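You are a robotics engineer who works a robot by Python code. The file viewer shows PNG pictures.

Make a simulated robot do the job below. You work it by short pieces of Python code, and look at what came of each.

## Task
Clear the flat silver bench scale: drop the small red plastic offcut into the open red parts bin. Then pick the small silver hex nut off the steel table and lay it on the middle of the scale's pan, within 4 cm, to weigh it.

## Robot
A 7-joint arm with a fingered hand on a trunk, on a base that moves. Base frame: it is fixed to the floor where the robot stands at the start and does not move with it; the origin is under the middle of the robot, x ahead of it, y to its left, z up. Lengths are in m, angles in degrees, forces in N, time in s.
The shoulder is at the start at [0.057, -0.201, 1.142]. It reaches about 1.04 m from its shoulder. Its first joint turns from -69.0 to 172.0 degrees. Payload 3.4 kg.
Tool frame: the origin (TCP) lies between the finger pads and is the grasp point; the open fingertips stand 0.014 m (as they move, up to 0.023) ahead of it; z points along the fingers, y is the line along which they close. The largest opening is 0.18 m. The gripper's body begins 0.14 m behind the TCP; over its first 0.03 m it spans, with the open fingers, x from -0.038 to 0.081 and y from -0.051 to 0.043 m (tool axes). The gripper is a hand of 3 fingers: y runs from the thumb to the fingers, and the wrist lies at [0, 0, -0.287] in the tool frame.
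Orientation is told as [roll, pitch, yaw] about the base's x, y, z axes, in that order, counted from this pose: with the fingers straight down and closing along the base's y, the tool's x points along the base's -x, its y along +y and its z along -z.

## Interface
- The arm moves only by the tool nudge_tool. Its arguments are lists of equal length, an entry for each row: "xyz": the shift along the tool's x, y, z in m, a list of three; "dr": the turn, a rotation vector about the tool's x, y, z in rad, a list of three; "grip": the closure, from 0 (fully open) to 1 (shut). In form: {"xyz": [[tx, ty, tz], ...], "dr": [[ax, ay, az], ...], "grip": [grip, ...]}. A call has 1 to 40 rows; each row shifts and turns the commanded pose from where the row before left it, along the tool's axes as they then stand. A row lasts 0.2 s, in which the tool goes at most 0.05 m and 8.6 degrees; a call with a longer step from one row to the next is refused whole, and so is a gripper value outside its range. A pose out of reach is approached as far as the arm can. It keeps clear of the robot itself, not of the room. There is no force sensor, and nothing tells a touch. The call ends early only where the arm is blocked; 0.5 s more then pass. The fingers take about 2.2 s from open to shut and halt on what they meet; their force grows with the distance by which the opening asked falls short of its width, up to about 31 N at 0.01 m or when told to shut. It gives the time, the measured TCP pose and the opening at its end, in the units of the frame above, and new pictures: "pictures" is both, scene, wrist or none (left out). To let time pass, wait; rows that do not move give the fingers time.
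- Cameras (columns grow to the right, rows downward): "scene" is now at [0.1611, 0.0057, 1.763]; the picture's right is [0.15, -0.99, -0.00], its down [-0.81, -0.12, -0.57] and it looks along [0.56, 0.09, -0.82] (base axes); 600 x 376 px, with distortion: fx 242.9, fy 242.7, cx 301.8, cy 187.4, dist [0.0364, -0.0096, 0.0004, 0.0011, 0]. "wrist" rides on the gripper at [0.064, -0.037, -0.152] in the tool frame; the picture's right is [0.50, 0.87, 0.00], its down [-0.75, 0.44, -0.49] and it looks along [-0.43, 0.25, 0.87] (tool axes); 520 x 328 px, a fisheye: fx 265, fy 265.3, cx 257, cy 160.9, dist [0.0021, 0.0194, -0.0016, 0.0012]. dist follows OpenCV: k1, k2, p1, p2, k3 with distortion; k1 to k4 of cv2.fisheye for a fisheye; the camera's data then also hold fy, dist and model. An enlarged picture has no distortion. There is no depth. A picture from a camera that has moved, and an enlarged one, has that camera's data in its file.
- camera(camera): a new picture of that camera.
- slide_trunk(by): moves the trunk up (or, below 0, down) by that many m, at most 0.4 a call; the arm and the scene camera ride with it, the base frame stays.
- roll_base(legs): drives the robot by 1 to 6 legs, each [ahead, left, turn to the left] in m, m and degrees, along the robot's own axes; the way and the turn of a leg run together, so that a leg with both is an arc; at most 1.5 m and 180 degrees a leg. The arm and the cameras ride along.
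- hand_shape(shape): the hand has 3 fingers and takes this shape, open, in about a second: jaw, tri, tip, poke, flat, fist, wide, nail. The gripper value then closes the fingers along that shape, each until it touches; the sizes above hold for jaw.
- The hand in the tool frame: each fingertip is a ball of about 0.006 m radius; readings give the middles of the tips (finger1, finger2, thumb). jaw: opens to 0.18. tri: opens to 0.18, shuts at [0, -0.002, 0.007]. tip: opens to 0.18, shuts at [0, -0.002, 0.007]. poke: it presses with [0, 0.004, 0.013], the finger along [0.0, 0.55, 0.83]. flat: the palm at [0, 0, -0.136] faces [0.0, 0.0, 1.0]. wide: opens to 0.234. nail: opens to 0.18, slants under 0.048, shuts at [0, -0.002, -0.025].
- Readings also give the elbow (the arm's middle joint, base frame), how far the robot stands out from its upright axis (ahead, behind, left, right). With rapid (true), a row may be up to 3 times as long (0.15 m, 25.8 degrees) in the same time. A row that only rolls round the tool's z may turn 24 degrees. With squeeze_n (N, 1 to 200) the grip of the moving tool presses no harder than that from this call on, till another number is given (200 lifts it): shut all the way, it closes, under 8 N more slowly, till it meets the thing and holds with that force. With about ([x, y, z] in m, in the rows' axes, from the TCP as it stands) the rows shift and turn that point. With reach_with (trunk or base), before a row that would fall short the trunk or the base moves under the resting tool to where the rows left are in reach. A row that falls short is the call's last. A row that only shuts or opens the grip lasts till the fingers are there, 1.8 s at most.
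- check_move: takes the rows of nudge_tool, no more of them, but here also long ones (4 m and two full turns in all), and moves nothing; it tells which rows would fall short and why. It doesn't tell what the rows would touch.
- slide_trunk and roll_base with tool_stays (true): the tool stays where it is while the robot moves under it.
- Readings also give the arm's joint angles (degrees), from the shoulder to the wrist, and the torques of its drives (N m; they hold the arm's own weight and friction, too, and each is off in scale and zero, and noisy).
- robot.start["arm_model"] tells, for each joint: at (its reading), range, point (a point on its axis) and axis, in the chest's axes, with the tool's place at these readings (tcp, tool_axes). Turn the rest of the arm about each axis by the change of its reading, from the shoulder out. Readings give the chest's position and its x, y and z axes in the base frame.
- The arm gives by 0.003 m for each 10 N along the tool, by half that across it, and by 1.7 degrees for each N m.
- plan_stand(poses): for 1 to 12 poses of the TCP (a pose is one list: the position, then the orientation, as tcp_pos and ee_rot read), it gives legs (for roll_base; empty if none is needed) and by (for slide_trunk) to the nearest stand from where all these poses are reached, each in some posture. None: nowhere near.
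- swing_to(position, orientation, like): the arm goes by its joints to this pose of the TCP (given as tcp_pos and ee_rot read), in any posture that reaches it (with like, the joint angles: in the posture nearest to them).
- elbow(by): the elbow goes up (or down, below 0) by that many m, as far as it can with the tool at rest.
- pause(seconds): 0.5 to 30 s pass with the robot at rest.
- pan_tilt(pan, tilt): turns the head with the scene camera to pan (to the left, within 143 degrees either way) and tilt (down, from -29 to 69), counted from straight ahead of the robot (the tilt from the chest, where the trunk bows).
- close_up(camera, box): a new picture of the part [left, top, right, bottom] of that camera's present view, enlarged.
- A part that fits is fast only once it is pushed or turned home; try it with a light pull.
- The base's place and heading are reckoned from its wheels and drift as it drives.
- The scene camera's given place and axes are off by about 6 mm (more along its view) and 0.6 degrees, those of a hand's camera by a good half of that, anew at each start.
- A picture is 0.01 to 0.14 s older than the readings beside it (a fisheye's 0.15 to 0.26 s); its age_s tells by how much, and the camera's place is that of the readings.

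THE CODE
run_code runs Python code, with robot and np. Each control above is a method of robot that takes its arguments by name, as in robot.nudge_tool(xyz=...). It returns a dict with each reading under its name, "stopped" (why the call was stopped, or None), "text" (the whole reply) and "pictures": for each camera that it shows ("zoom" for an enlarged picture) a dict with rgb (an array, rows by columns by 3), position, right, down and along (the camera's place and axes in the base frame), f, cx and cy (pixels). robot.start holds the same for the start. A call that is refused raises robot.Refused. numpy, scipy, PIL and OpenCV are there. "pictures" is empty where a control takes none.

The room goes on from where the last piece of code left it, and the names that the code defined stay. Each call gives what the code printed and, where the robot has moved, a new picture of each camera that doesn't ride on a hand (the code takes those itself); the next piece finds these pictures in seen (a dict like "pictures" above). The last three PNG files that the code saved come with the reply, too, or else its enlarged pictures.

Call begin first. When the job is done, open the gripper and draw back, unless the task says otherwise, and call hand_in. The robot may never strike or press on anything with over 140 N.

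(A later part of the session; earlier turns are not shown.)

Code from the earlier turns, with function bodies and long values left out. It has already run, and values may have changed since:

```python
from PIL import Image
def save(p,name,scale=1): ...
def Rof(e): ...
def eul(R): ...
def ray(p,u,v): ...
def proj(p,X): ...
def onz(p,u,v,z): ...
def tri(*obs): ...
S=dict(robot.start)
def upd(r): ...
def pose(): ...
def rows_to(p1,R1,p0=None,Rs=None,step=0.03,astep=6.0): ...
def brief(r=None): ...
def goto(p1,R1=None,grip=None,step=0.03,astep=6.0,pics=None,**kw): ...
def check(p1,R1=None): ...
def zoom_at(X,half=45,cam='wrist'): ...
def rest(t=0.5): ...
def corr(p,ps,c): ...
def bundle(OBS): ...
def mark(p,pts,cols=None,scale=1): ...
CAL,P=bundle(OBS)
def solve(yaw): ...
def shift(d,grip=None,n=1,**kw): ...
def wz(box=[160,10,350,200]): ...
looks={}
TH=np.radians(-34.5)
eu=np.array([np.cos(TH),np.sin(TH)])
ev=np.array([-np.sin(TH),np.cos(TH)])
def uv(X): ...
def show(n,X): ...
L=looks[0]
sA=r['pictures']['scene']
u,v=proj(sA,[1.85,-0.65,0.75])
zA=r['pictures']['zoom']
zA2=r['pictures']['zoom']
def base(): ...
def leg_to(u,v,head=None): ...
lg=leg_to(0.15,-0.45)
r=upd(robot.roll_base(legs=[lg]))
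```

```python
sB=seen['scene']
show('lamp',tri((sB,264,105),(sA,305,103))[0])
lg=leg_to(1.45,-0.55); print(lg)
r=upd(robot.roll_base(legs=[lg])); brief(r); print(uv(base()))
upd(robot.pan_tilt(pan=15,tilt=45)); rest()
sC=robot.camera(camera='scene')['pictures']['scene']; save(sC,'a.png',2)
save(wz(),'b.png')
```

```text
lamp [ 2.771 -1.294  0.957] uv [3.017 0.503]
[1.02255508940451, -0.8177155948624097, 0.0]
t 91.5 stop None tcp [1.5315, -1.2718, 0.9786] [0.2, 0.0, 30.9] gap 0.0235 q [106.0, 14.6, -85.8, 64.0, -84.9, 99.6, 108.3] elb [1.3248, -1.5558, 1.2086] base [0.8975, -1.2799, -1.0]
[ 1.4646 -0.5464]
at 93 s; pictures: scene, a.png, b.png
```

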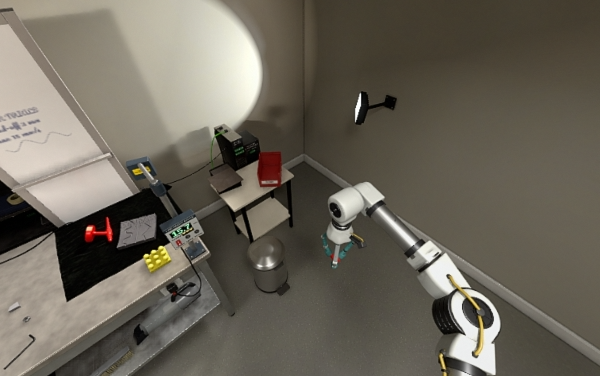

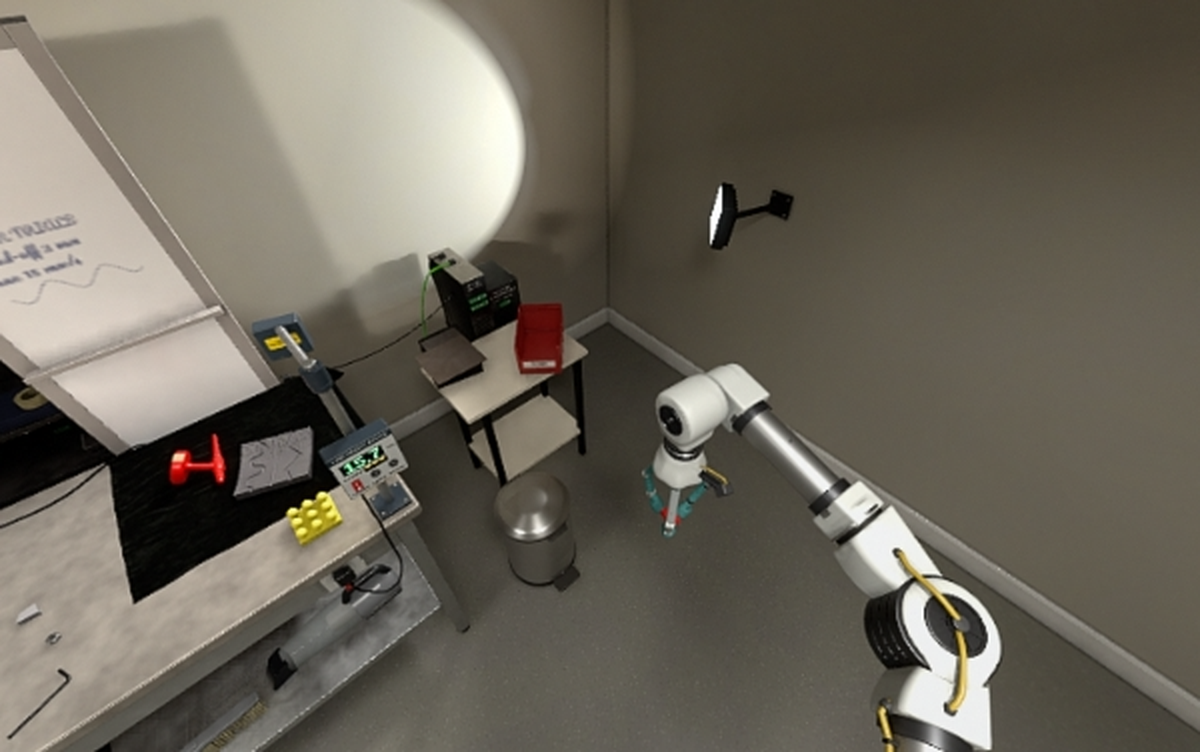

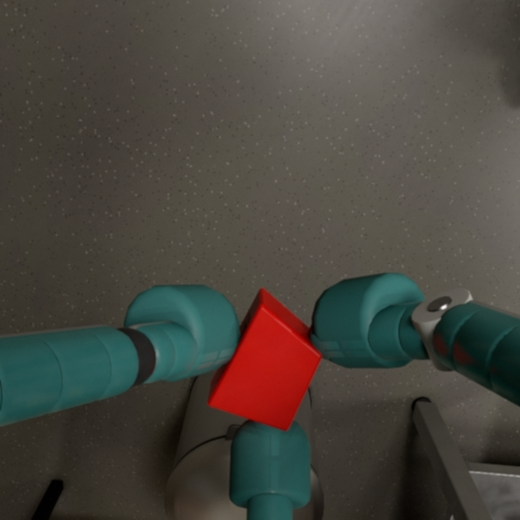

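```python
r=robot.close_up(camera='scene',box=[215,135,320,215]); zC=r['pictures']['zoom']; save(zC,'a.png',2)
show('lamp',tri((sC,360,108),(sA,305,103))[0]); show('lampmount',tri((sC,390,102),(sA,316,99))[0])
for n,(u,v,z) in dict(corner=(607,322,0),wall=(1100,640,0),pedal=(568,580,0.02),canbase=(540,586,0),leg1=(583,454,0),leg2=(476,467,0),tleg=(463,631,0),tcorner=(424,512,0.8)).items(): show(n,onz(sC,u/2,v/2,z))
```

```text
lamp [ 2.71  -1.269  0.968] uv [2.952 0.489]
lampmount [ 2.835 -1.472  0.964] uv [3.17  0.393]
corner [ 3.199 -0.749  0.   ] uv [3.06  1.195]
wall [ 1.978 -2.701 -0.   ] uv [ 3.16  -1.106]
pedal [ 1.722 -0.964  0.02 ] uv [1.965 0.181]
canbase [ 1.686 -0.869  0.   ] uv [1.881 0.239]
leg1 [ 2.274 -0.864  0.   ] uv [2.364 0.576]
leg2 [ 2.098 -0.432  0.   ] uv [1.974 0.833]
tleg [ 1.485 -0.666  0.   ] uv [1.601 0.292]
tcorner [ 1.498 -0.745  0.8  ] uv [1.657 0.235]
at 93 s; pictures: a.png
```

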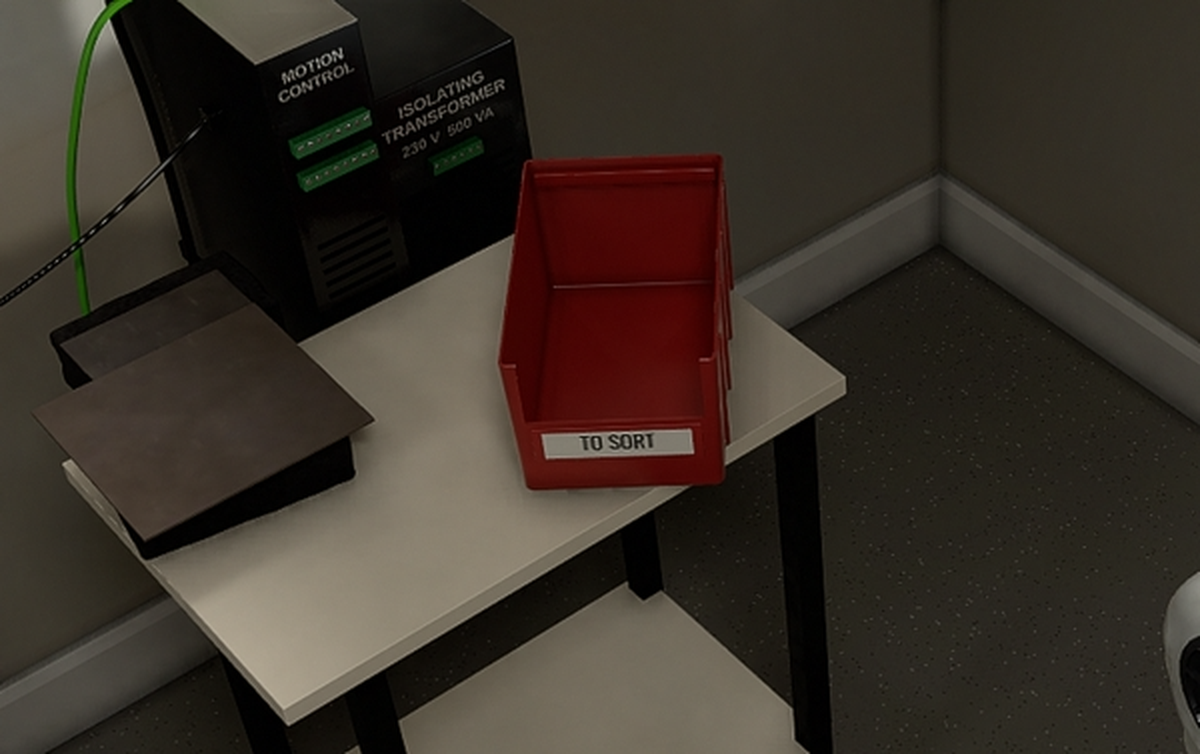

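```python
BP={}
for n,(a,b) in dict(backL=((146,168),(526,161)),backR=((327,102),(722,155)),frontL=((368,284),(505,364)),frontR=((538,212),(712,359)),botL=((372,455),(528,489)),botR=((541,386),(723,484))).items():
    X,e=tri((zA2,a[0]/2,a[1]/2),(zC,b[0]/2,b[1]/2)); BP[n]=X; show(n,X); print(e)
bc=np.mean([BP[k] for k in('backL','backR','frontL','frontR')],0); show('centre',bc)
zt=BP['botL'][2]
for n,(u,v) in dict(c1=(286,710),c2=(846,378),c3=(64,463)).items(): show(n,onz(zC,u/2,v/2,zt))
```

```text
backL [ 2.393 -0.612  0.691] uv [2.319 0.851]
[0.0005, 0.0005]
backR [ 2.439 -0.758  0.691] uv [2.44  0.757]
[0.0005, 0.0005]
frontL [ 2.158 -0.687  0.699] uv [2.168 0.656]
[0.0005, 0.0005]
frontR [ 2.205 -0.824  0.697] uv [2.284 0.57 ]
[0.0026, 0.0026]
botL [ 2.164 -0.684  0.57 ] uv [2.171 0.662]
[0.001, 0.001]
botR [ 2.209 -0.822  0.565] uv [2.286 0.574]
[0.0016, 0.0016]
centre [ 2.299 -0.721  0.694] uv [2.303 0.708]
c1 [ 1.924 -0.601  0.57 ] uv [1.926 0.594]
c2 [ 2.338 -0.884  0.57 ] uv [2.427 0.596]
c3 [ 2.106 -0.334  0.57 ] uv [1.925 0.917]
at 93 s; pictures: none, as the robot has not moved
```

```python
r=upd(robot.roll_base(legs=[leg_to(2.1,-0.55)])); brief(r); print(uv(base()))
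r=upd(robot.roll_base(legs=[[0,0,float(55.5-base()[2])]])); brief(r); print(uv(base()))
r=upd(robot.roll_base(legs=[leg_to(2.38,-0.25)])); brief(r); print(uv(base()))
upd(robot.pan_tilt(pan=0,tilt=58)); rest()
sD=robot.camera(camera='scene')['pictures']['scene']; save(sD,'a.png',2)
r=robot.camera(camera='wrist'); wD=(r['pictures']['wrist'],pose()); save(wD[0],'b.png',2)
```

```text
t 96.8 stop None tcp [2.053, -1.646, 0.9795] [0.2, 0.0, 30.9] gap 0.0236 q [106.1, 14.3, -85.8, 64.0, -84.9, 99.7, 108.5] elb [1.8466, -1.9252, 1.2075] base [1.4197, -1.6517, -1.0]
[ 2.1055 -0.5571]
t 99.6 stop None tcp [1.7657, -1.1214, 0.9792] [-0.2, 0.2, 86.4] gap 0.0235 q [106.0, 14.7, -85.8, 64.3, -85.0, 99.7, 108.3] elb [1.8885, -1.4566, 1.208] base [1.42, -1.6507, 54.6]
[ 2.1052 -0.5561]
t 102.5 stop None tcp [2.177, -1.0211, 0.9789] [-0.1, 0.1, 86.3] gap 0.0235 q [106.0, 14.5, -85.8, 64.1, -85.0, 99.7, 108.4] elb [2.297, -1.3541, 1.2067] base [1.8283, -1.5547, 54.7]
[ 2.3873 -0.2457]
at 104 s; pictures: scene, a.png, b.png
```

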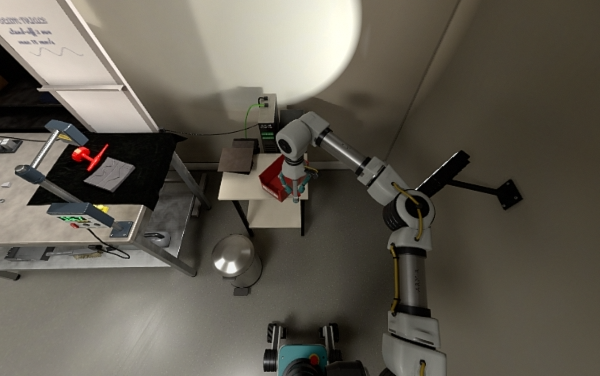

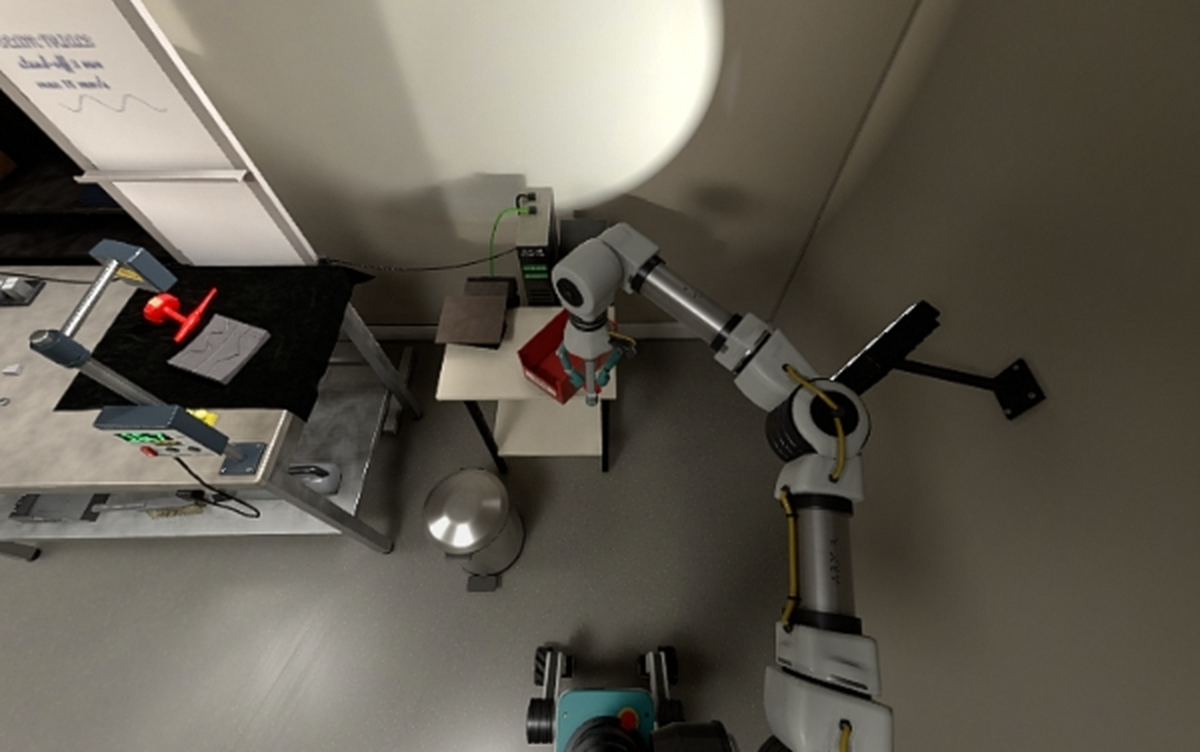

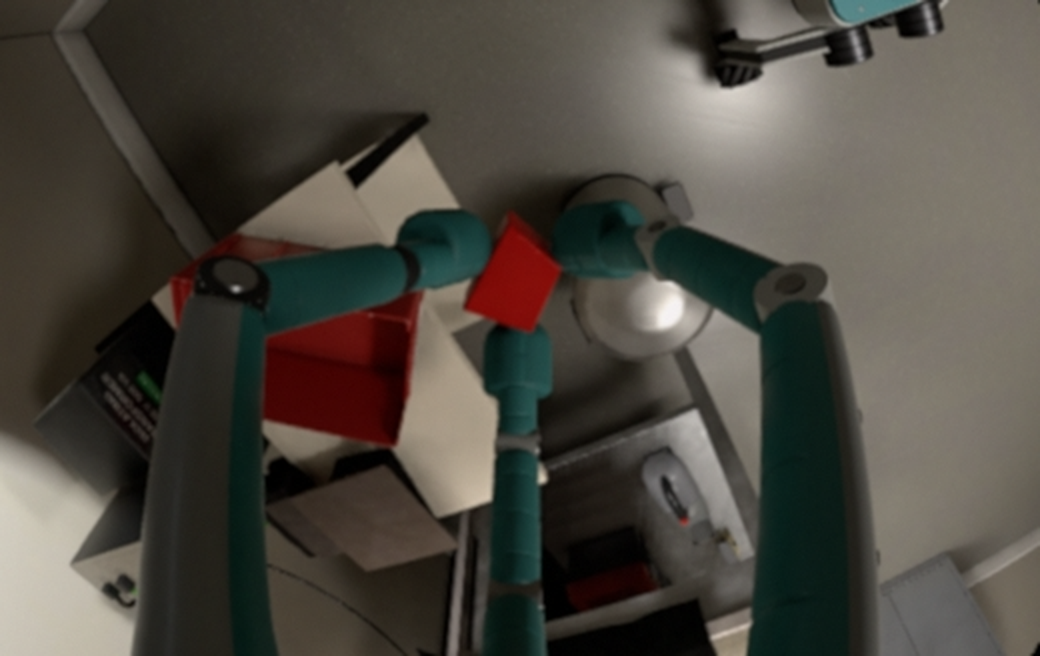

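```python
show('lampmount',tri((sC,390,102),(sD,510,194))[0]); show('lampjoint',tri((sC,368,107),(sD,447,181))[0])
for zz_ in (0.95,1.05): show('lamp near',onz(sD,415,187,zz_)); show('lamp far',onz(sD,462,151,zz_))
show('elbow',np.array(S['elbow']))
for n,(u,v,z) in dict(pedal=(500,585,0.02),canR=(523,540,0.02),leg=(606,470,0),leg2=(504,472,0),wheelL=(535,648,0.05),wheelR=(677,648,0.05),tabFL=(437,398,0.57),binFL=(518,353,0.695),binbotR=(563,405,0.57)).items(): show(n,onz(sD,u/2,v/2,z))
show('binFL',tri((sD,259,176.5),(corr(*wD,CAL),396/2,443/2))[0])
for k,X in BP.items(): print(k,proj(corr(*wD,CAL),X)*2,proj(sD,X)*2)
```

```text
lampmount [ 2.819 -1.482  0.969] uv [3.163 0.375]
lampjoint [ 2.655 -1.326  0.997] uv [2.939 0.411]
lamp near [ 2.575 -1.27   0.95 ] uv [2.842 0.412]
lamp far [ 2.876 -1.263  0.95 ] uv [3.086 0.588]
lamp near [ 2.495 -1.29   1.05 ] uv [2.787 0.35 ]
lamp far [ 2.759 -1.283  1.05 ] uv [3.    0.505]
elbow [ 2.297 -1.354  1.206] uv [2.66  0.185]
pedal [ 1.794 -1.01   0.02 ] uv [2.05  0.184]
canR [ 1.929 -0.93   0.02 ] uv [2.116 0.326]
leg [ 2.316 -0.885  0.   ] uv [2.41  0.582]
leg2 [ 1.997 -0.666  0.   ] uv [2.023 0.582]
wheelL [ 1.797 -1.235  0.05 ] uv [2.181 0.   ]
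wheelR [ 2.15  -1.486  0.05 ] uv [ 2.613 -0.007]
tabFL [ 1.928 -0.612  0.57 ] uv [1.936 0.587]
binFL [ 2.161 -0.697  0.695] uv [2.176 0.65 ]
binbotR [ 2.202 -0.837  0.57 ] uv [2.289 0.558]
binFL [ 2.154 -0.728  0.753] uv [2.188 0.62 ]
backL [201.2109 387.0238] [572.9105 295.4755]
backR [181.1136 270.6872] [615.6966 320.7226]
frontL [396.1447 427.2894] [514.8699 350.2235]
frontR [398.6569 311.8433] [557.5894 377.7066]
botL [409.9497 361.204 ] [523.2783 374.1128]
botR [417.2548 257.3914] [562.3994 400.94  ]
at 104 s; pictures: none, as the robot has not moved
```

```python
def XY(u,v): return u*eu+v*ev
t=XY(2.31,0.455); r=goto([t[0],t[1],0.96],Rof([0,0,86]),step=0.015); show('elbow',np.array(S['elbow']))
r=upd(robot.roll_base(legs=[leg_to(2.395,-0.005)])); brief(r); print(uv(base())); show('elbow',np.array(S['elbow'])); show('tcp',pose()[0])
rest()
sE=robot.camera(camera='scene')['pictures']['scene']; save(sE,'a.png',2)
r=robot.camera(camera='wrist'); wE=(r['pictures']['wrist'],pose()); save(wE[0],'b.png',2)
```

```text
t 106.1 stop None tcp [2.1603, -0.9337, 0.9596] [0.2, 0.1, 85.9] gap 0.0235 q [105.0, -2.0, -87.7, 35.9, -87.0, 97.6, 96.9] elb [2.2085, -1.2872, 1.2015] base [1.83, -1.5515, 54.6]
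elbow [ 2.208 -1.287  1.202] uv [2.549 0.19 ]
t 108.1 stop None tcp [2.304, -0.7394, 0.9584] [0.2, 0.1, 85.9] gap 0.0226 q [105.0, -2.0, -87.7, 35.9, -87.0, 97.5, 96.8] elb [2.3484, -1.0943, 1.1973] base [1.9676, -1.353, 54.7]
[ 2.3879 -0.0006]
elbow [ 2.348 -1.094  1.197] uv [2.555 0.428]
tcp [ 2.304 -0.739  0.958] uv [2.318 0.696]
at 109 s; pictures: scene, a.png, b.png
```

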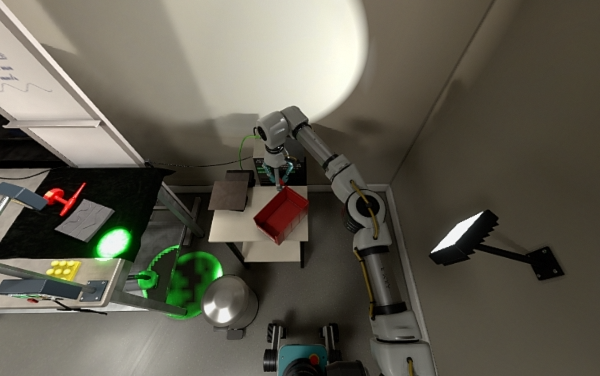

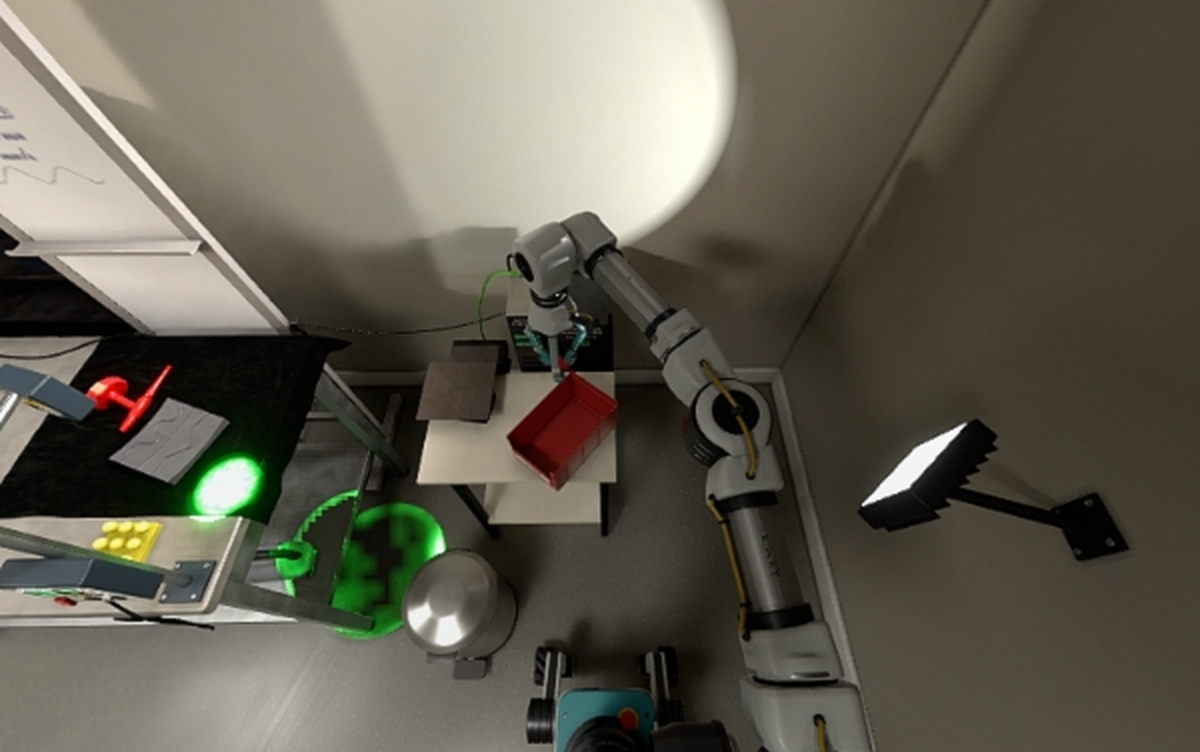

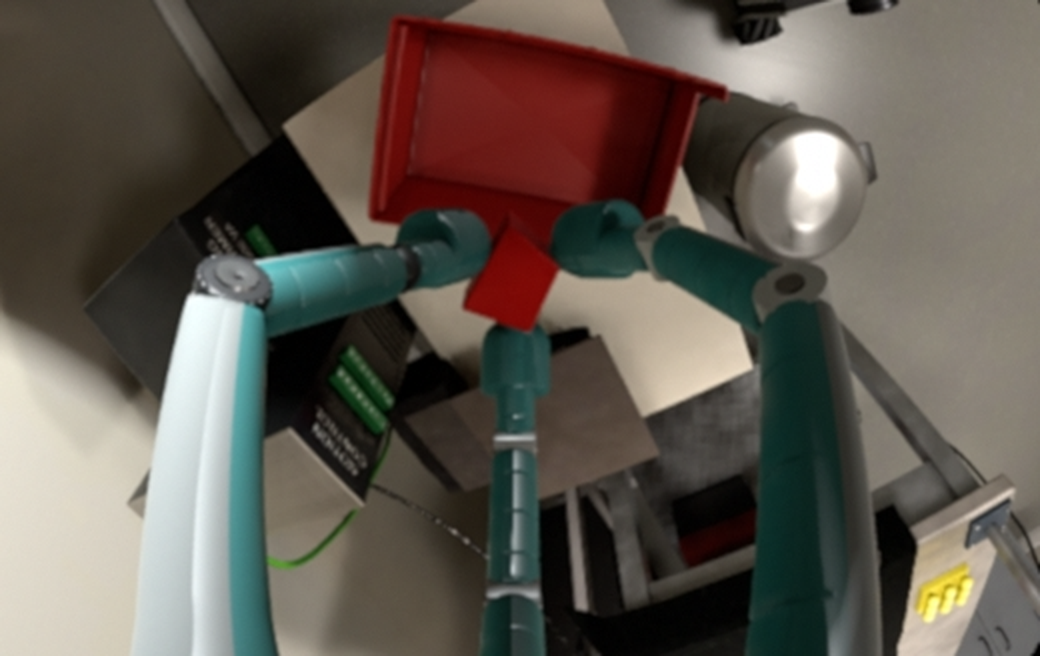

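```python
wc=corr(*wE,CAL)
B2={}
for n,(a,b) in dict(backL=((574,373),(371,217)),backR=((618,402),(393,17)),frontR=((553,474),(727,90))).items():
    X,e=tri((sE,a[0]/2,a[1]/2),(wc,b[0]/2,b[1]/2)); B2[n]=X; show(n,X); print(e, onz(wc,b[0]/2,b[1]/2,0.695), onz(sE,a[0]/2,a[1]/2,0.695))
show('frontL',onz(sE,508/2,436/2,0.695))
for zz_ in (0.95,1.05): show('lamp near',onz(sE,857/2,512/2,zz_))
check([2.305,-0.73,0.70],Rof([0,0,86]))
```

```text
backL [ 2.389 -0.627  0.682] uv [2.324 0.836]
[0.0077, 0.0077] [ 2.3839 -0.6259  0.695 ] [ 2.3888 -0.642   0.695 ]
backR [ 2.424 -0.786  0.715] uv [2.443 0.725]
[0.0005, 0.0005] [ 2.4293 -0.7851  0.695 ] [ 2.4306 -0.7772  0.695 ]
frontR [ 2.191 -0.852  0.733] uv [2.288 0.538]
[0.0037, 0.0037] [ 2.1737 -0.8542  0.695 ] [ 2.1979 -0.8414  0.695 ]
frontL [ 2.161 -0.698  0.695] uv [2.177 0.649]
lamp near [ 2.541 -1.282  0.95 ] uv [2.821 0.383]
lamp near [ 2.483 -1.276  1.05 ] uv [2.769 0.355]
every row is in reach
fingertips at the last pose, as now bent (base frame): [[2.295, -0.746, 0.693], [2.297, -0.713, 0.693], [2.321, -0.732, 0.693]]
at 109 s; pictures: scene
```

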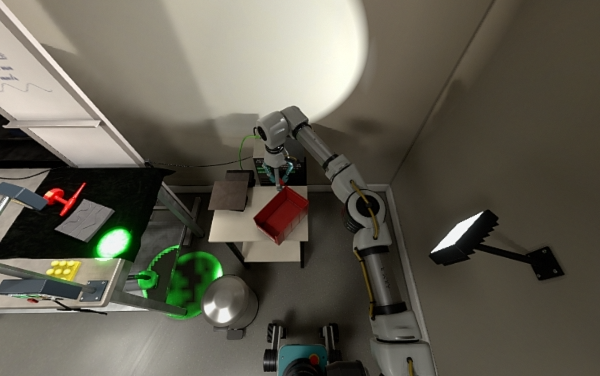

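```python
r=upd(robot.slide_trunk(by=-0.16)); brief(r); print(r['stands out'],r['chest position'],r['trunk travel left (down, up)']); show('elbow',np.array(S['elbow']))
rest()
r=robot.camera(camera='wrist'); wF=(r['pictures']['wrist'],pose()); save(wF[0],'b.png',2)
```

```text
t 111.4 stop None tcp [2.3022, -0.7395, 0.7996] [0.1, 0.1, 86.1] gap 0.0242 q [118.5, 6.7, -83.3, 60.5, -88.1, 99.6, 112.8] elb [2.4432, -1.0643, 1.0315] base [1.9676, -1.3528, 54.7]
[0.802, 0.284, 0.268, 0.293] [2.0407, -1.2622, 0.9892] [-0.093, 0.45]
elbow [ 2.443 -1.064  1.032] uv [2.616 0.507]
at 112 s; pictures: scene, b.png
```

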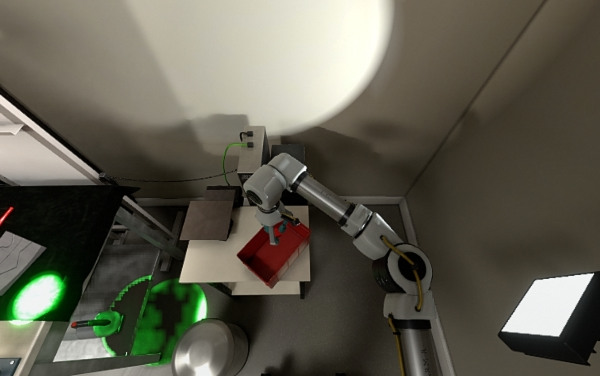

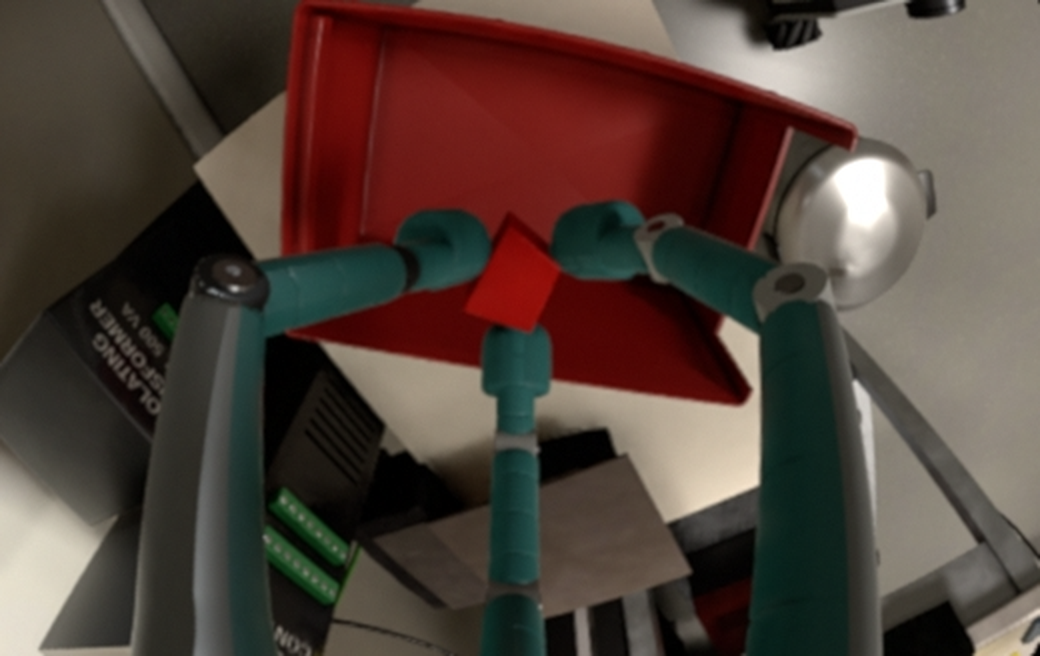

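```python
wf=corr(*wF,CAL); sF=seen['scene']
B3={}
for n,(a,b) in dict(backL=((287,335),(371,217)),backR=((300,1),(393,17)),frontR=((857,133),(727,90))).items():
    X,e=tri((wf,a[0]/2,a[1]/2),(wc,b[0]/2,b[1]/2)); B3[n]=X; show(n,X); print(e)
zr=np.mean([x[2] for x in B3.values()])
for z_ in (zr,0.70):
    Q=[onz(wf,u/2,v/2,z_) for u,v in [(287,335),(300,1),(857,133),(744,404)]]; print(np.array(Q),np.mean(Q,0))
show('lamp near top',tri((sF,498,335),(sE,857/2,512/2))[0]); show('lamp corner',tri((sF,536,279),(sE,967/2,420/2))[0])
```

```text
backL [ 2.376 -0.652  0.756] uv [2.328 0.808]
[0.0004, 0.0004]
backR [ 2.417 -0.789  0.749] uv [2.439 0.719]
[0.0011, 0.0011]
frontR [ 2.196 -0.848  0.752] uv [2.29  0.544]
[0.0009, 0.0009]
[[ 2.3763 -0.6492  0.7524]
 [ 2.4156 -0.7902  0.7524]
 [ 2.1964 -0.849   0.7524]
 [ 2.1586 -0.7128  0.7524]] [ 2.2867 -0.7503  0.7524]
[[ 2.388  -0.6079  0.7   ]
 [ 2.4377 -0.7862  0.7   ]
 [ 2.1605 -0.8605  0.7   ]
 [ 2.1129 -0.6883  0.7   ]] [ 2.2748 -0.7357  0.7   ]
lamp near top [ 2.546 -1.282  0.944] uv [2.825 0.385]
lamp corner [ 2.731 -1.269  1.003] uv [2.97  0.501]
at 112 s; pictures: none, as the robot has not moved
```

```python
print('floor',tri((wf,384/2,27/2),(wc,428/2,35/2)),tri((wf,362/2,235/2),(wc,408/2,175/2)))
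r=goto([2.304,-0.754,0.775],Rof([0,0,86]),step=0.012)
r=shift([0,0,-0.07],n=7); rest(); show('elbow',np.array(S['elbow']))
r=robot.camera(camera='wrist'); wG=(r['pictures']['wrist'],pose()); save(wG[0],'a.png',2)
s=robot.camera(camera='scene')['pictures']['scene']; u,v=proj(s,pose()[0])
save(robot.close_up(camera='scene',box=[u-55,v-50,u+55,v+40])['pictures']['zoom'],'b.png',1.5)
```

```text
floor (array([ 2.4073, -0.7821,  0.6422]), [0.0026, 0.0026]) (array([ 2.3753, -0.6481,  0.6171]), [0.0003, 0.0003])
t 113.2 stop None tcp [2.3048, -0.7548, 0.7745] [0.0, 0.1, 86.1] gap 0.0242 q [116.5, 9.3, -84.1, 65.4, -88.9, 98.0, 114.9] elb [2.4579, -1.0747, 1.0157] base [1.9676, -1.3528, 54.7]
t 115.2 stop None tcp [2.3054, -0.7535, 0.7056] [0.3, -0.4, 86.0] gap 0.0243 q [111.1, 10.2, -86.4, 67.4, -92.3, 92.4, 115.6] elb [2.4663, -1.0753, 0.9777] base [1.9676, -1.3528, 54.7]
elbow [ 2.463 -1.078  0.98 ] uv [2.641 0.507]
at 116 s; pictures: scene, a.png, b.png
```

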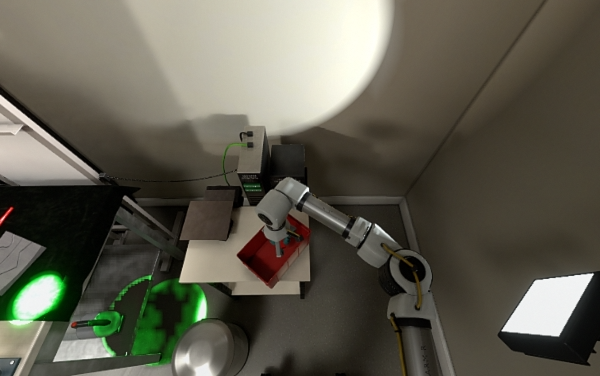

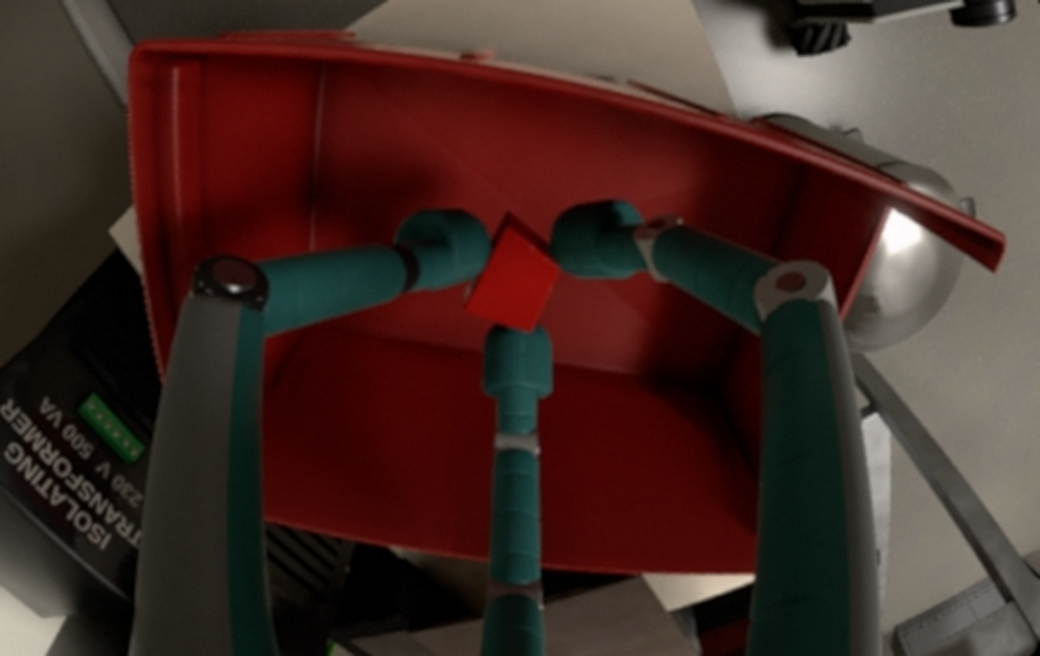

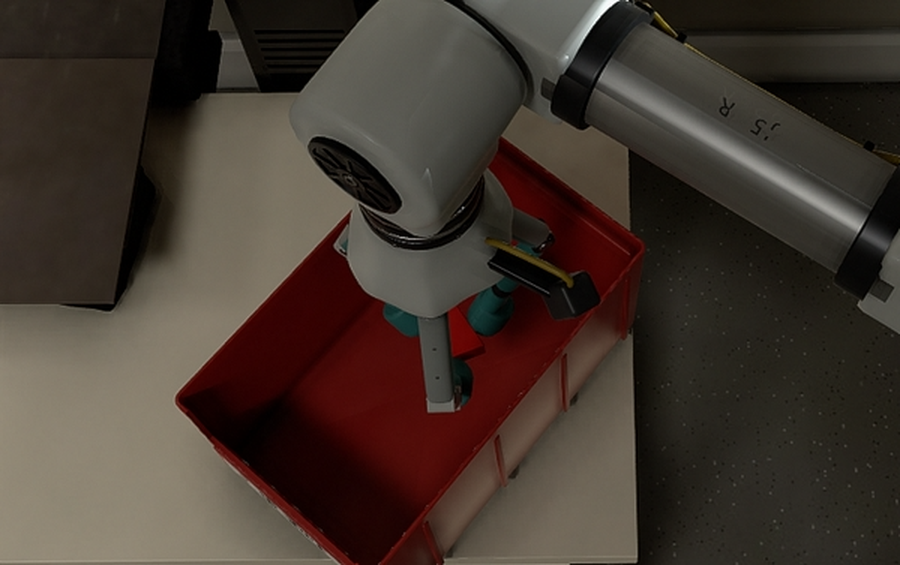

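```python
r=shift([0,0,0],grip=0.75); rest(1.0); print(S['fingertips'])
save(robot.camera(camera='wrist')['pictures']['wrist'],'a.png',2)
r=shift([0,0,0.14],n=10); rest()
save(robot.camera(camera='wrist')['pictures']['wrist'],'b.png',2)
save(robot.close_up(camera='scene',box=[u-55,v-50,u+55,v+45])['pictures']['zoom'],'c.png',1.5)
```

```text
t 116.8 stop None tcp [2.3051, -0.7534, 0.7054] [0.3, -0.4, 85.9] gap 0.0447 q [111.1, 10.2, -86.4, 67.4, -92.3, 92.4, 115.6] elb [2.4634, -1.078, 0.9805] base [1.9676, -1.3528, 54.7]
[[0.0247, 0.0134, 0.0074], [-0.025, 0.0142, 0.0069], [-0.0003, -0.027, 0.0075]]
t 120.3 stop None tcp [2.3041, -0.7527, 0.8432] [0.0, -0.2, 85.9] gap 0.0449 q [121.7, 7.8, -81.4, 61.8, -86.4, 103.0, 113.7] elb [2.4502, -1.0713, 1.053] base [1.9676, -1.3528, 54.7]
at 121 s; pictures: scene, a.png, b.png, c.png
```

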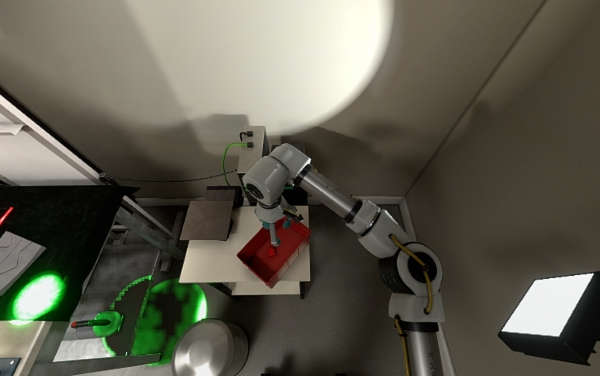

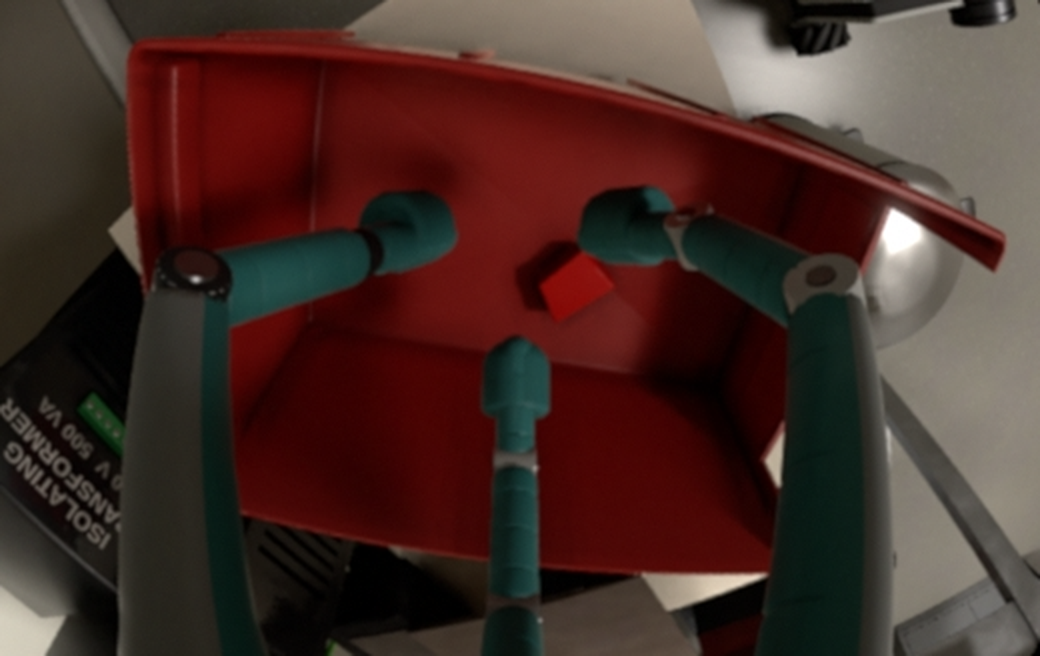

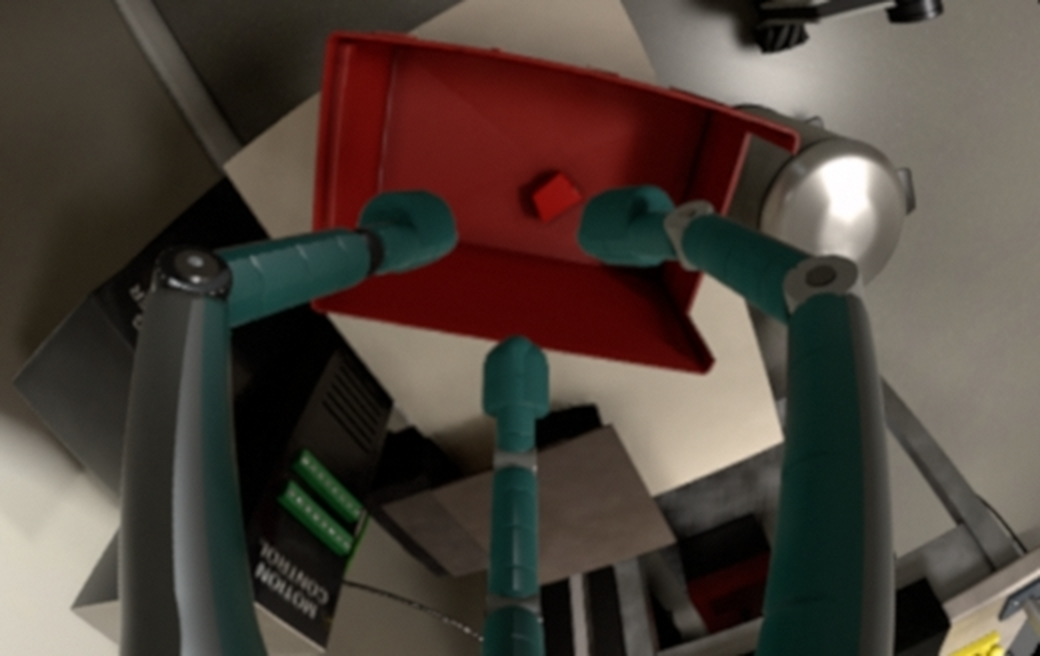

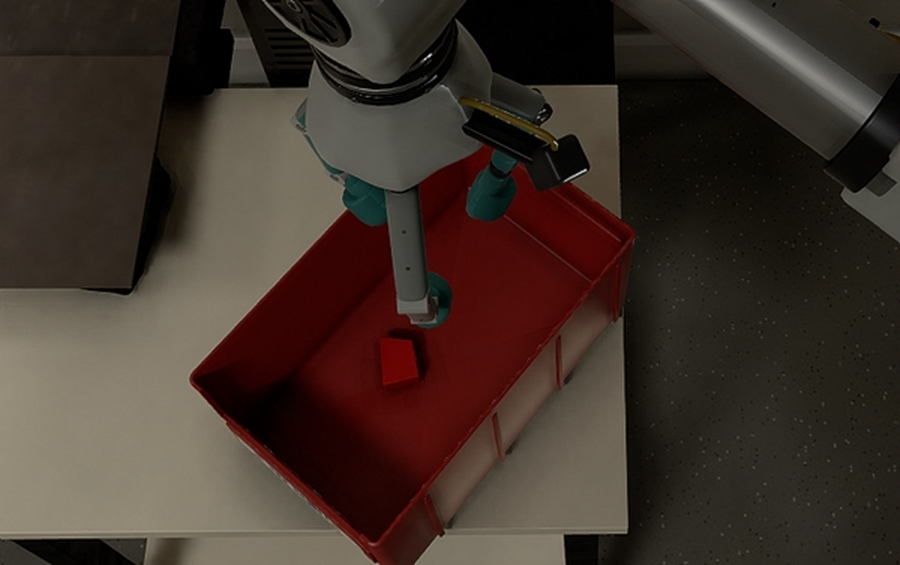

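```python
r=upd(robot.slide_trunk(by=0.16)); brief(r); print(r['stands out']); show('elbow',np.array(S['elbow']))
r=upd(robot.roll_base(legs=[leg_to(2.37,-0.75)])); brief(r); print(uv(base()))
r=upd(robot.roll_base(legs=[leg_to(1.5,-0.75)])); brief(r); print(uv(base()))
r=upd(robot.roll_base(legs=[leg_to(0.72,-0.70)])); brief(r); print(uv(base()))
rest(); sH=robot.camera(camera='scene')['pictures']['scene']; save(sH,'a.png',2)
```

```text
t 123.6 stop None tcp [2.3049, -0.7524, 1.0032] [0.2, 0.0, 85.8] gap 0.0449 q [107.9, -0.6, -85.7, 37.8, -86.5, 101.2, 97.7] elb [2.3573, -1.1011, 1.2208] base [1.9677, -1.3528, 54.7]
[0.779, 0.285, 0.268, 0.265]
elbow [ 2.357 -1.101  1.221] uv [2.566 0.428]
t 128.4 stop None tcp [1.8694, -1.3623, 1.0038] [0.3, -0.1, 85.5] gap 0.0449 q [108.0, -0.4, -85.6, 38.0, -86.5, 101.1, 97.8] elb [1.9168, -1.7096, 1.2224] base [1.5293, -1.963, 54.2]
[ 2.3722 -0.7516]
t 133.9 stop None tcp [1.1515, -0.8615, 1.0045] [0.2, -0.2, 85.2] gap 0.0449 q [108.0, -0.4, -85.6, 37.9, -86.5, 101.1, 97.8] elb [1.1974, -1.2115, 1.2202] base [0.8037, -1.4646, 53.6]
[ 1.4919 -0.7518]
t 138.4 stop None tcp [0.5456, -0.3796, 1.004] [0.3, -0.2, 84.4] gap 0.0449 q [108.0, -0.4, -85.6, 37.8, -86.5, 101.1, 97.7] elb [0.5861, -0.7289, 1.222] base [0.1907, -0.9718, 52.9]
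[ 0.7076 -0.6929]
at 139 s; pictures: scene, a.png
```

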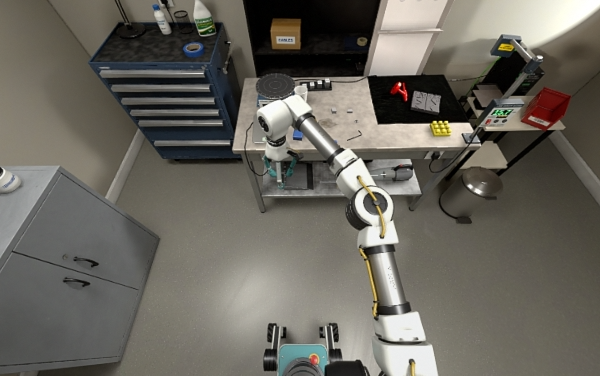

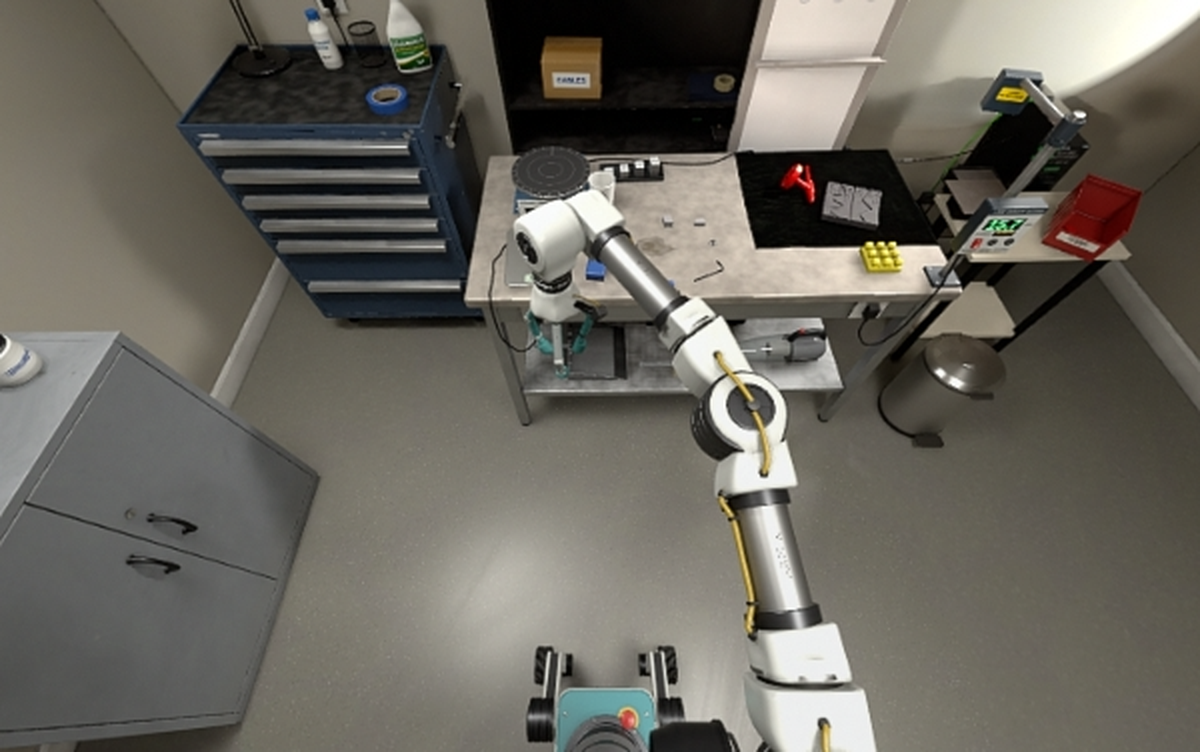

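```python
for n,(u_,v_,z) in dict(FL=(465,300,0.80),FR=(960,290,0.80),nut=(712,243,0.805),leg=(525,423,0),leg2=(823,419,0)).items(): show(n,onz(sH,u_/2,v_/2,z))
r=upd(robot.roll_base(legs=[leg_to(0.72,-0.17)])); brief(r); print(uv(base()))
rest(); sI=robot.camera(camera='scene')['pictures']['scene']; save(sI,'a.png',2)
r=robot.camera(camera='wrist'); wI=(r['pictures']['wrist'],pose()); save(wI[0],'b.png',2)
```

```text
FL [0.5   0.025 0.8  ] uv [0.398 0.303]
FR [ 1.532 -0.717  0.8  ] uv [1.668 0.277]
nut [ 1.146 -0.211  0.805] uv [1.064 0.475]
leg [0.557 0.034 0.   ] uv [0.44  0.343]
leg2 [ 1.523 -0.671  0.   ] uv [1.636 0.31 ]
t 142.7 stop None tcp [0.8574, 0.0535, 1.0041] [0.2, -0.1, 84.3] gap 0.0449 q [108.0, -0.4, -85.7, 37.8, -86.5, 101.2, 97.6] elb [0.9007, -0.2951, 1.2257] base [0.5053, -0.5387, 52.9]
[ 0.7216 -0.1578]
at 143 s; pictures: scene, a.png, b.png
```

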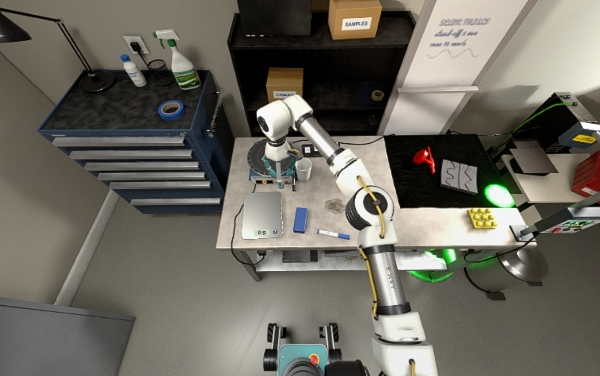

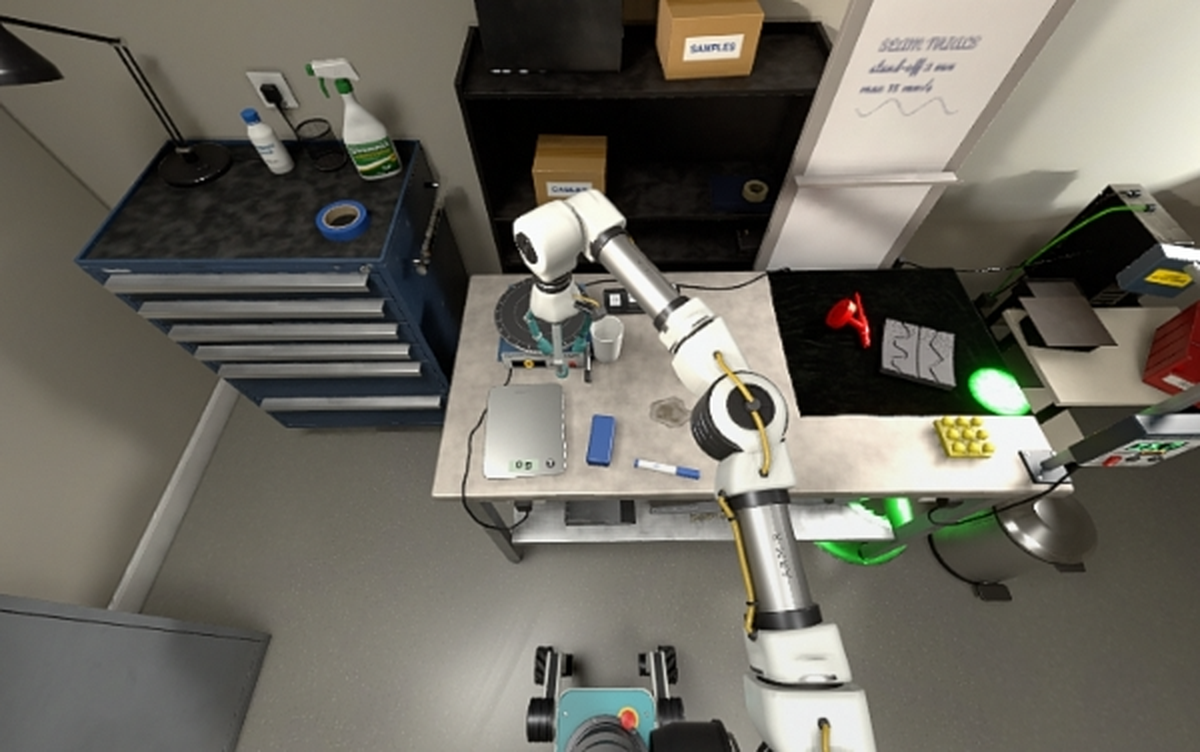

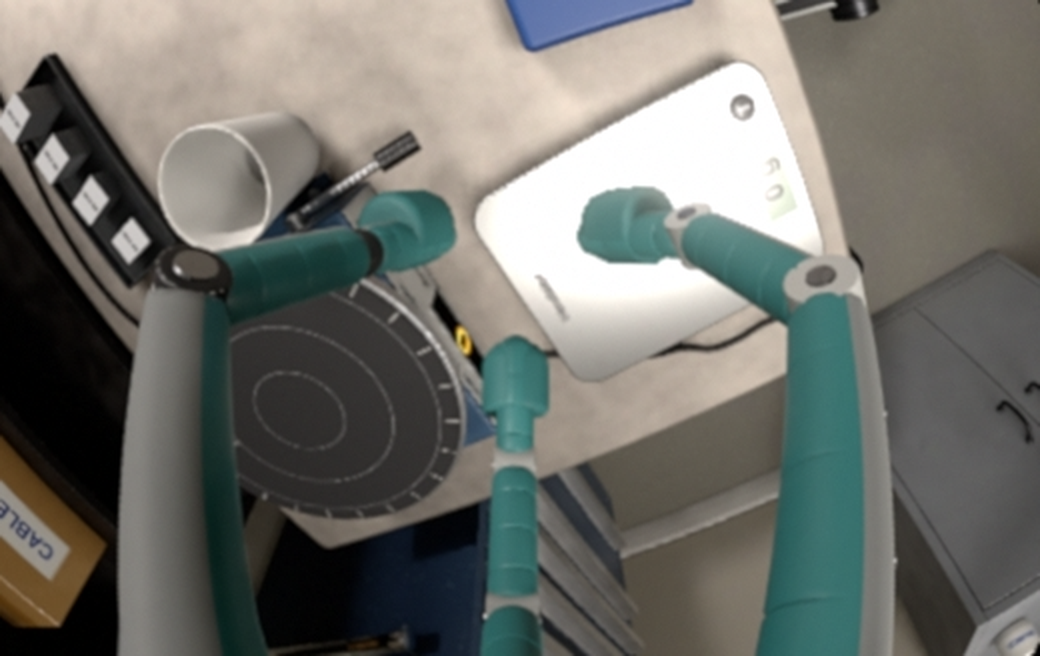

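```python
N0=np.array([1.146,-0.211,0.805])
check([1.14,-0.22,0.96],Rof([0,0,85])); check([1.146,-0.211,0.78],Rof([0,0,85])); check([1.146,-0.211,0.78],Rof([0,0,40])); check([1.146,-0.211,0.78],Rof([0,0,130]))
r=goto([1.13,-0.22,1.0],Rof([0,0,85]),grip=0.3)
r=goto([1.13,-0.22,0.92],Rof([0,0,85])); rest()
r=robot.camera(camera='wrist'); wJ=(r['pictures']['wrist'],pose()); save(wJ[0],'a.png',2)
zz=zoom_at(N0,half=45); nv=[(zz,pose())]; save(zz,'b.png',1.5)
```

```text
every row is in reach
fingertips at the last pose, as now bent (base frame): [[1.124, -0.244, 0.953], [1.127, -0.194, 0.953], [1.168, -0.223, 0.953]]
every row is in reach
fingertips at the last pose, as now bent (base frame): [[1.13, -0.235, 0.773], [1.134, -0.185, 0.773], [1.174, -0.214, 0.773]]
every row is in reach
fingertips at the last pose, as now bent (base frame): [[1.118, -0.217, 0.773], [1.156, -0.184, 0.773], [1.165, -0.233, 0.773]]
every row is in reach
fingertips at the last pose, as now bent (base frame): [[1.152, -0.24, 0.773], [1.119, -0.202, 0.773], [1.168, -0.194, 0.773]]
t 146.3 stop None tcp [1.1314, -0.2222, 1.0006] [-0.1, -0.1, 84.8] gap 0.1261 q [106.9, 48.7, -83.7, 72.1, -88.3, 105.0, 82.0] elb [1.078, -0.5611, 1.2002] base [0.5053, -0.5387, 52.9]
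t 147.4 stop None tcp [1.1286, -0.2182, 0.921] [-0.2, 0.1, 85.4] gap 0.1261 q [102.0, 50.4, -87.4, 75.5, -89.0, 97.0, 82.8] elb [1.0861, -0.5731, 1.1721] base [0.5054, -0.5385, 52.9]
at 148 s; pictures: scene, a.png, b.png
```

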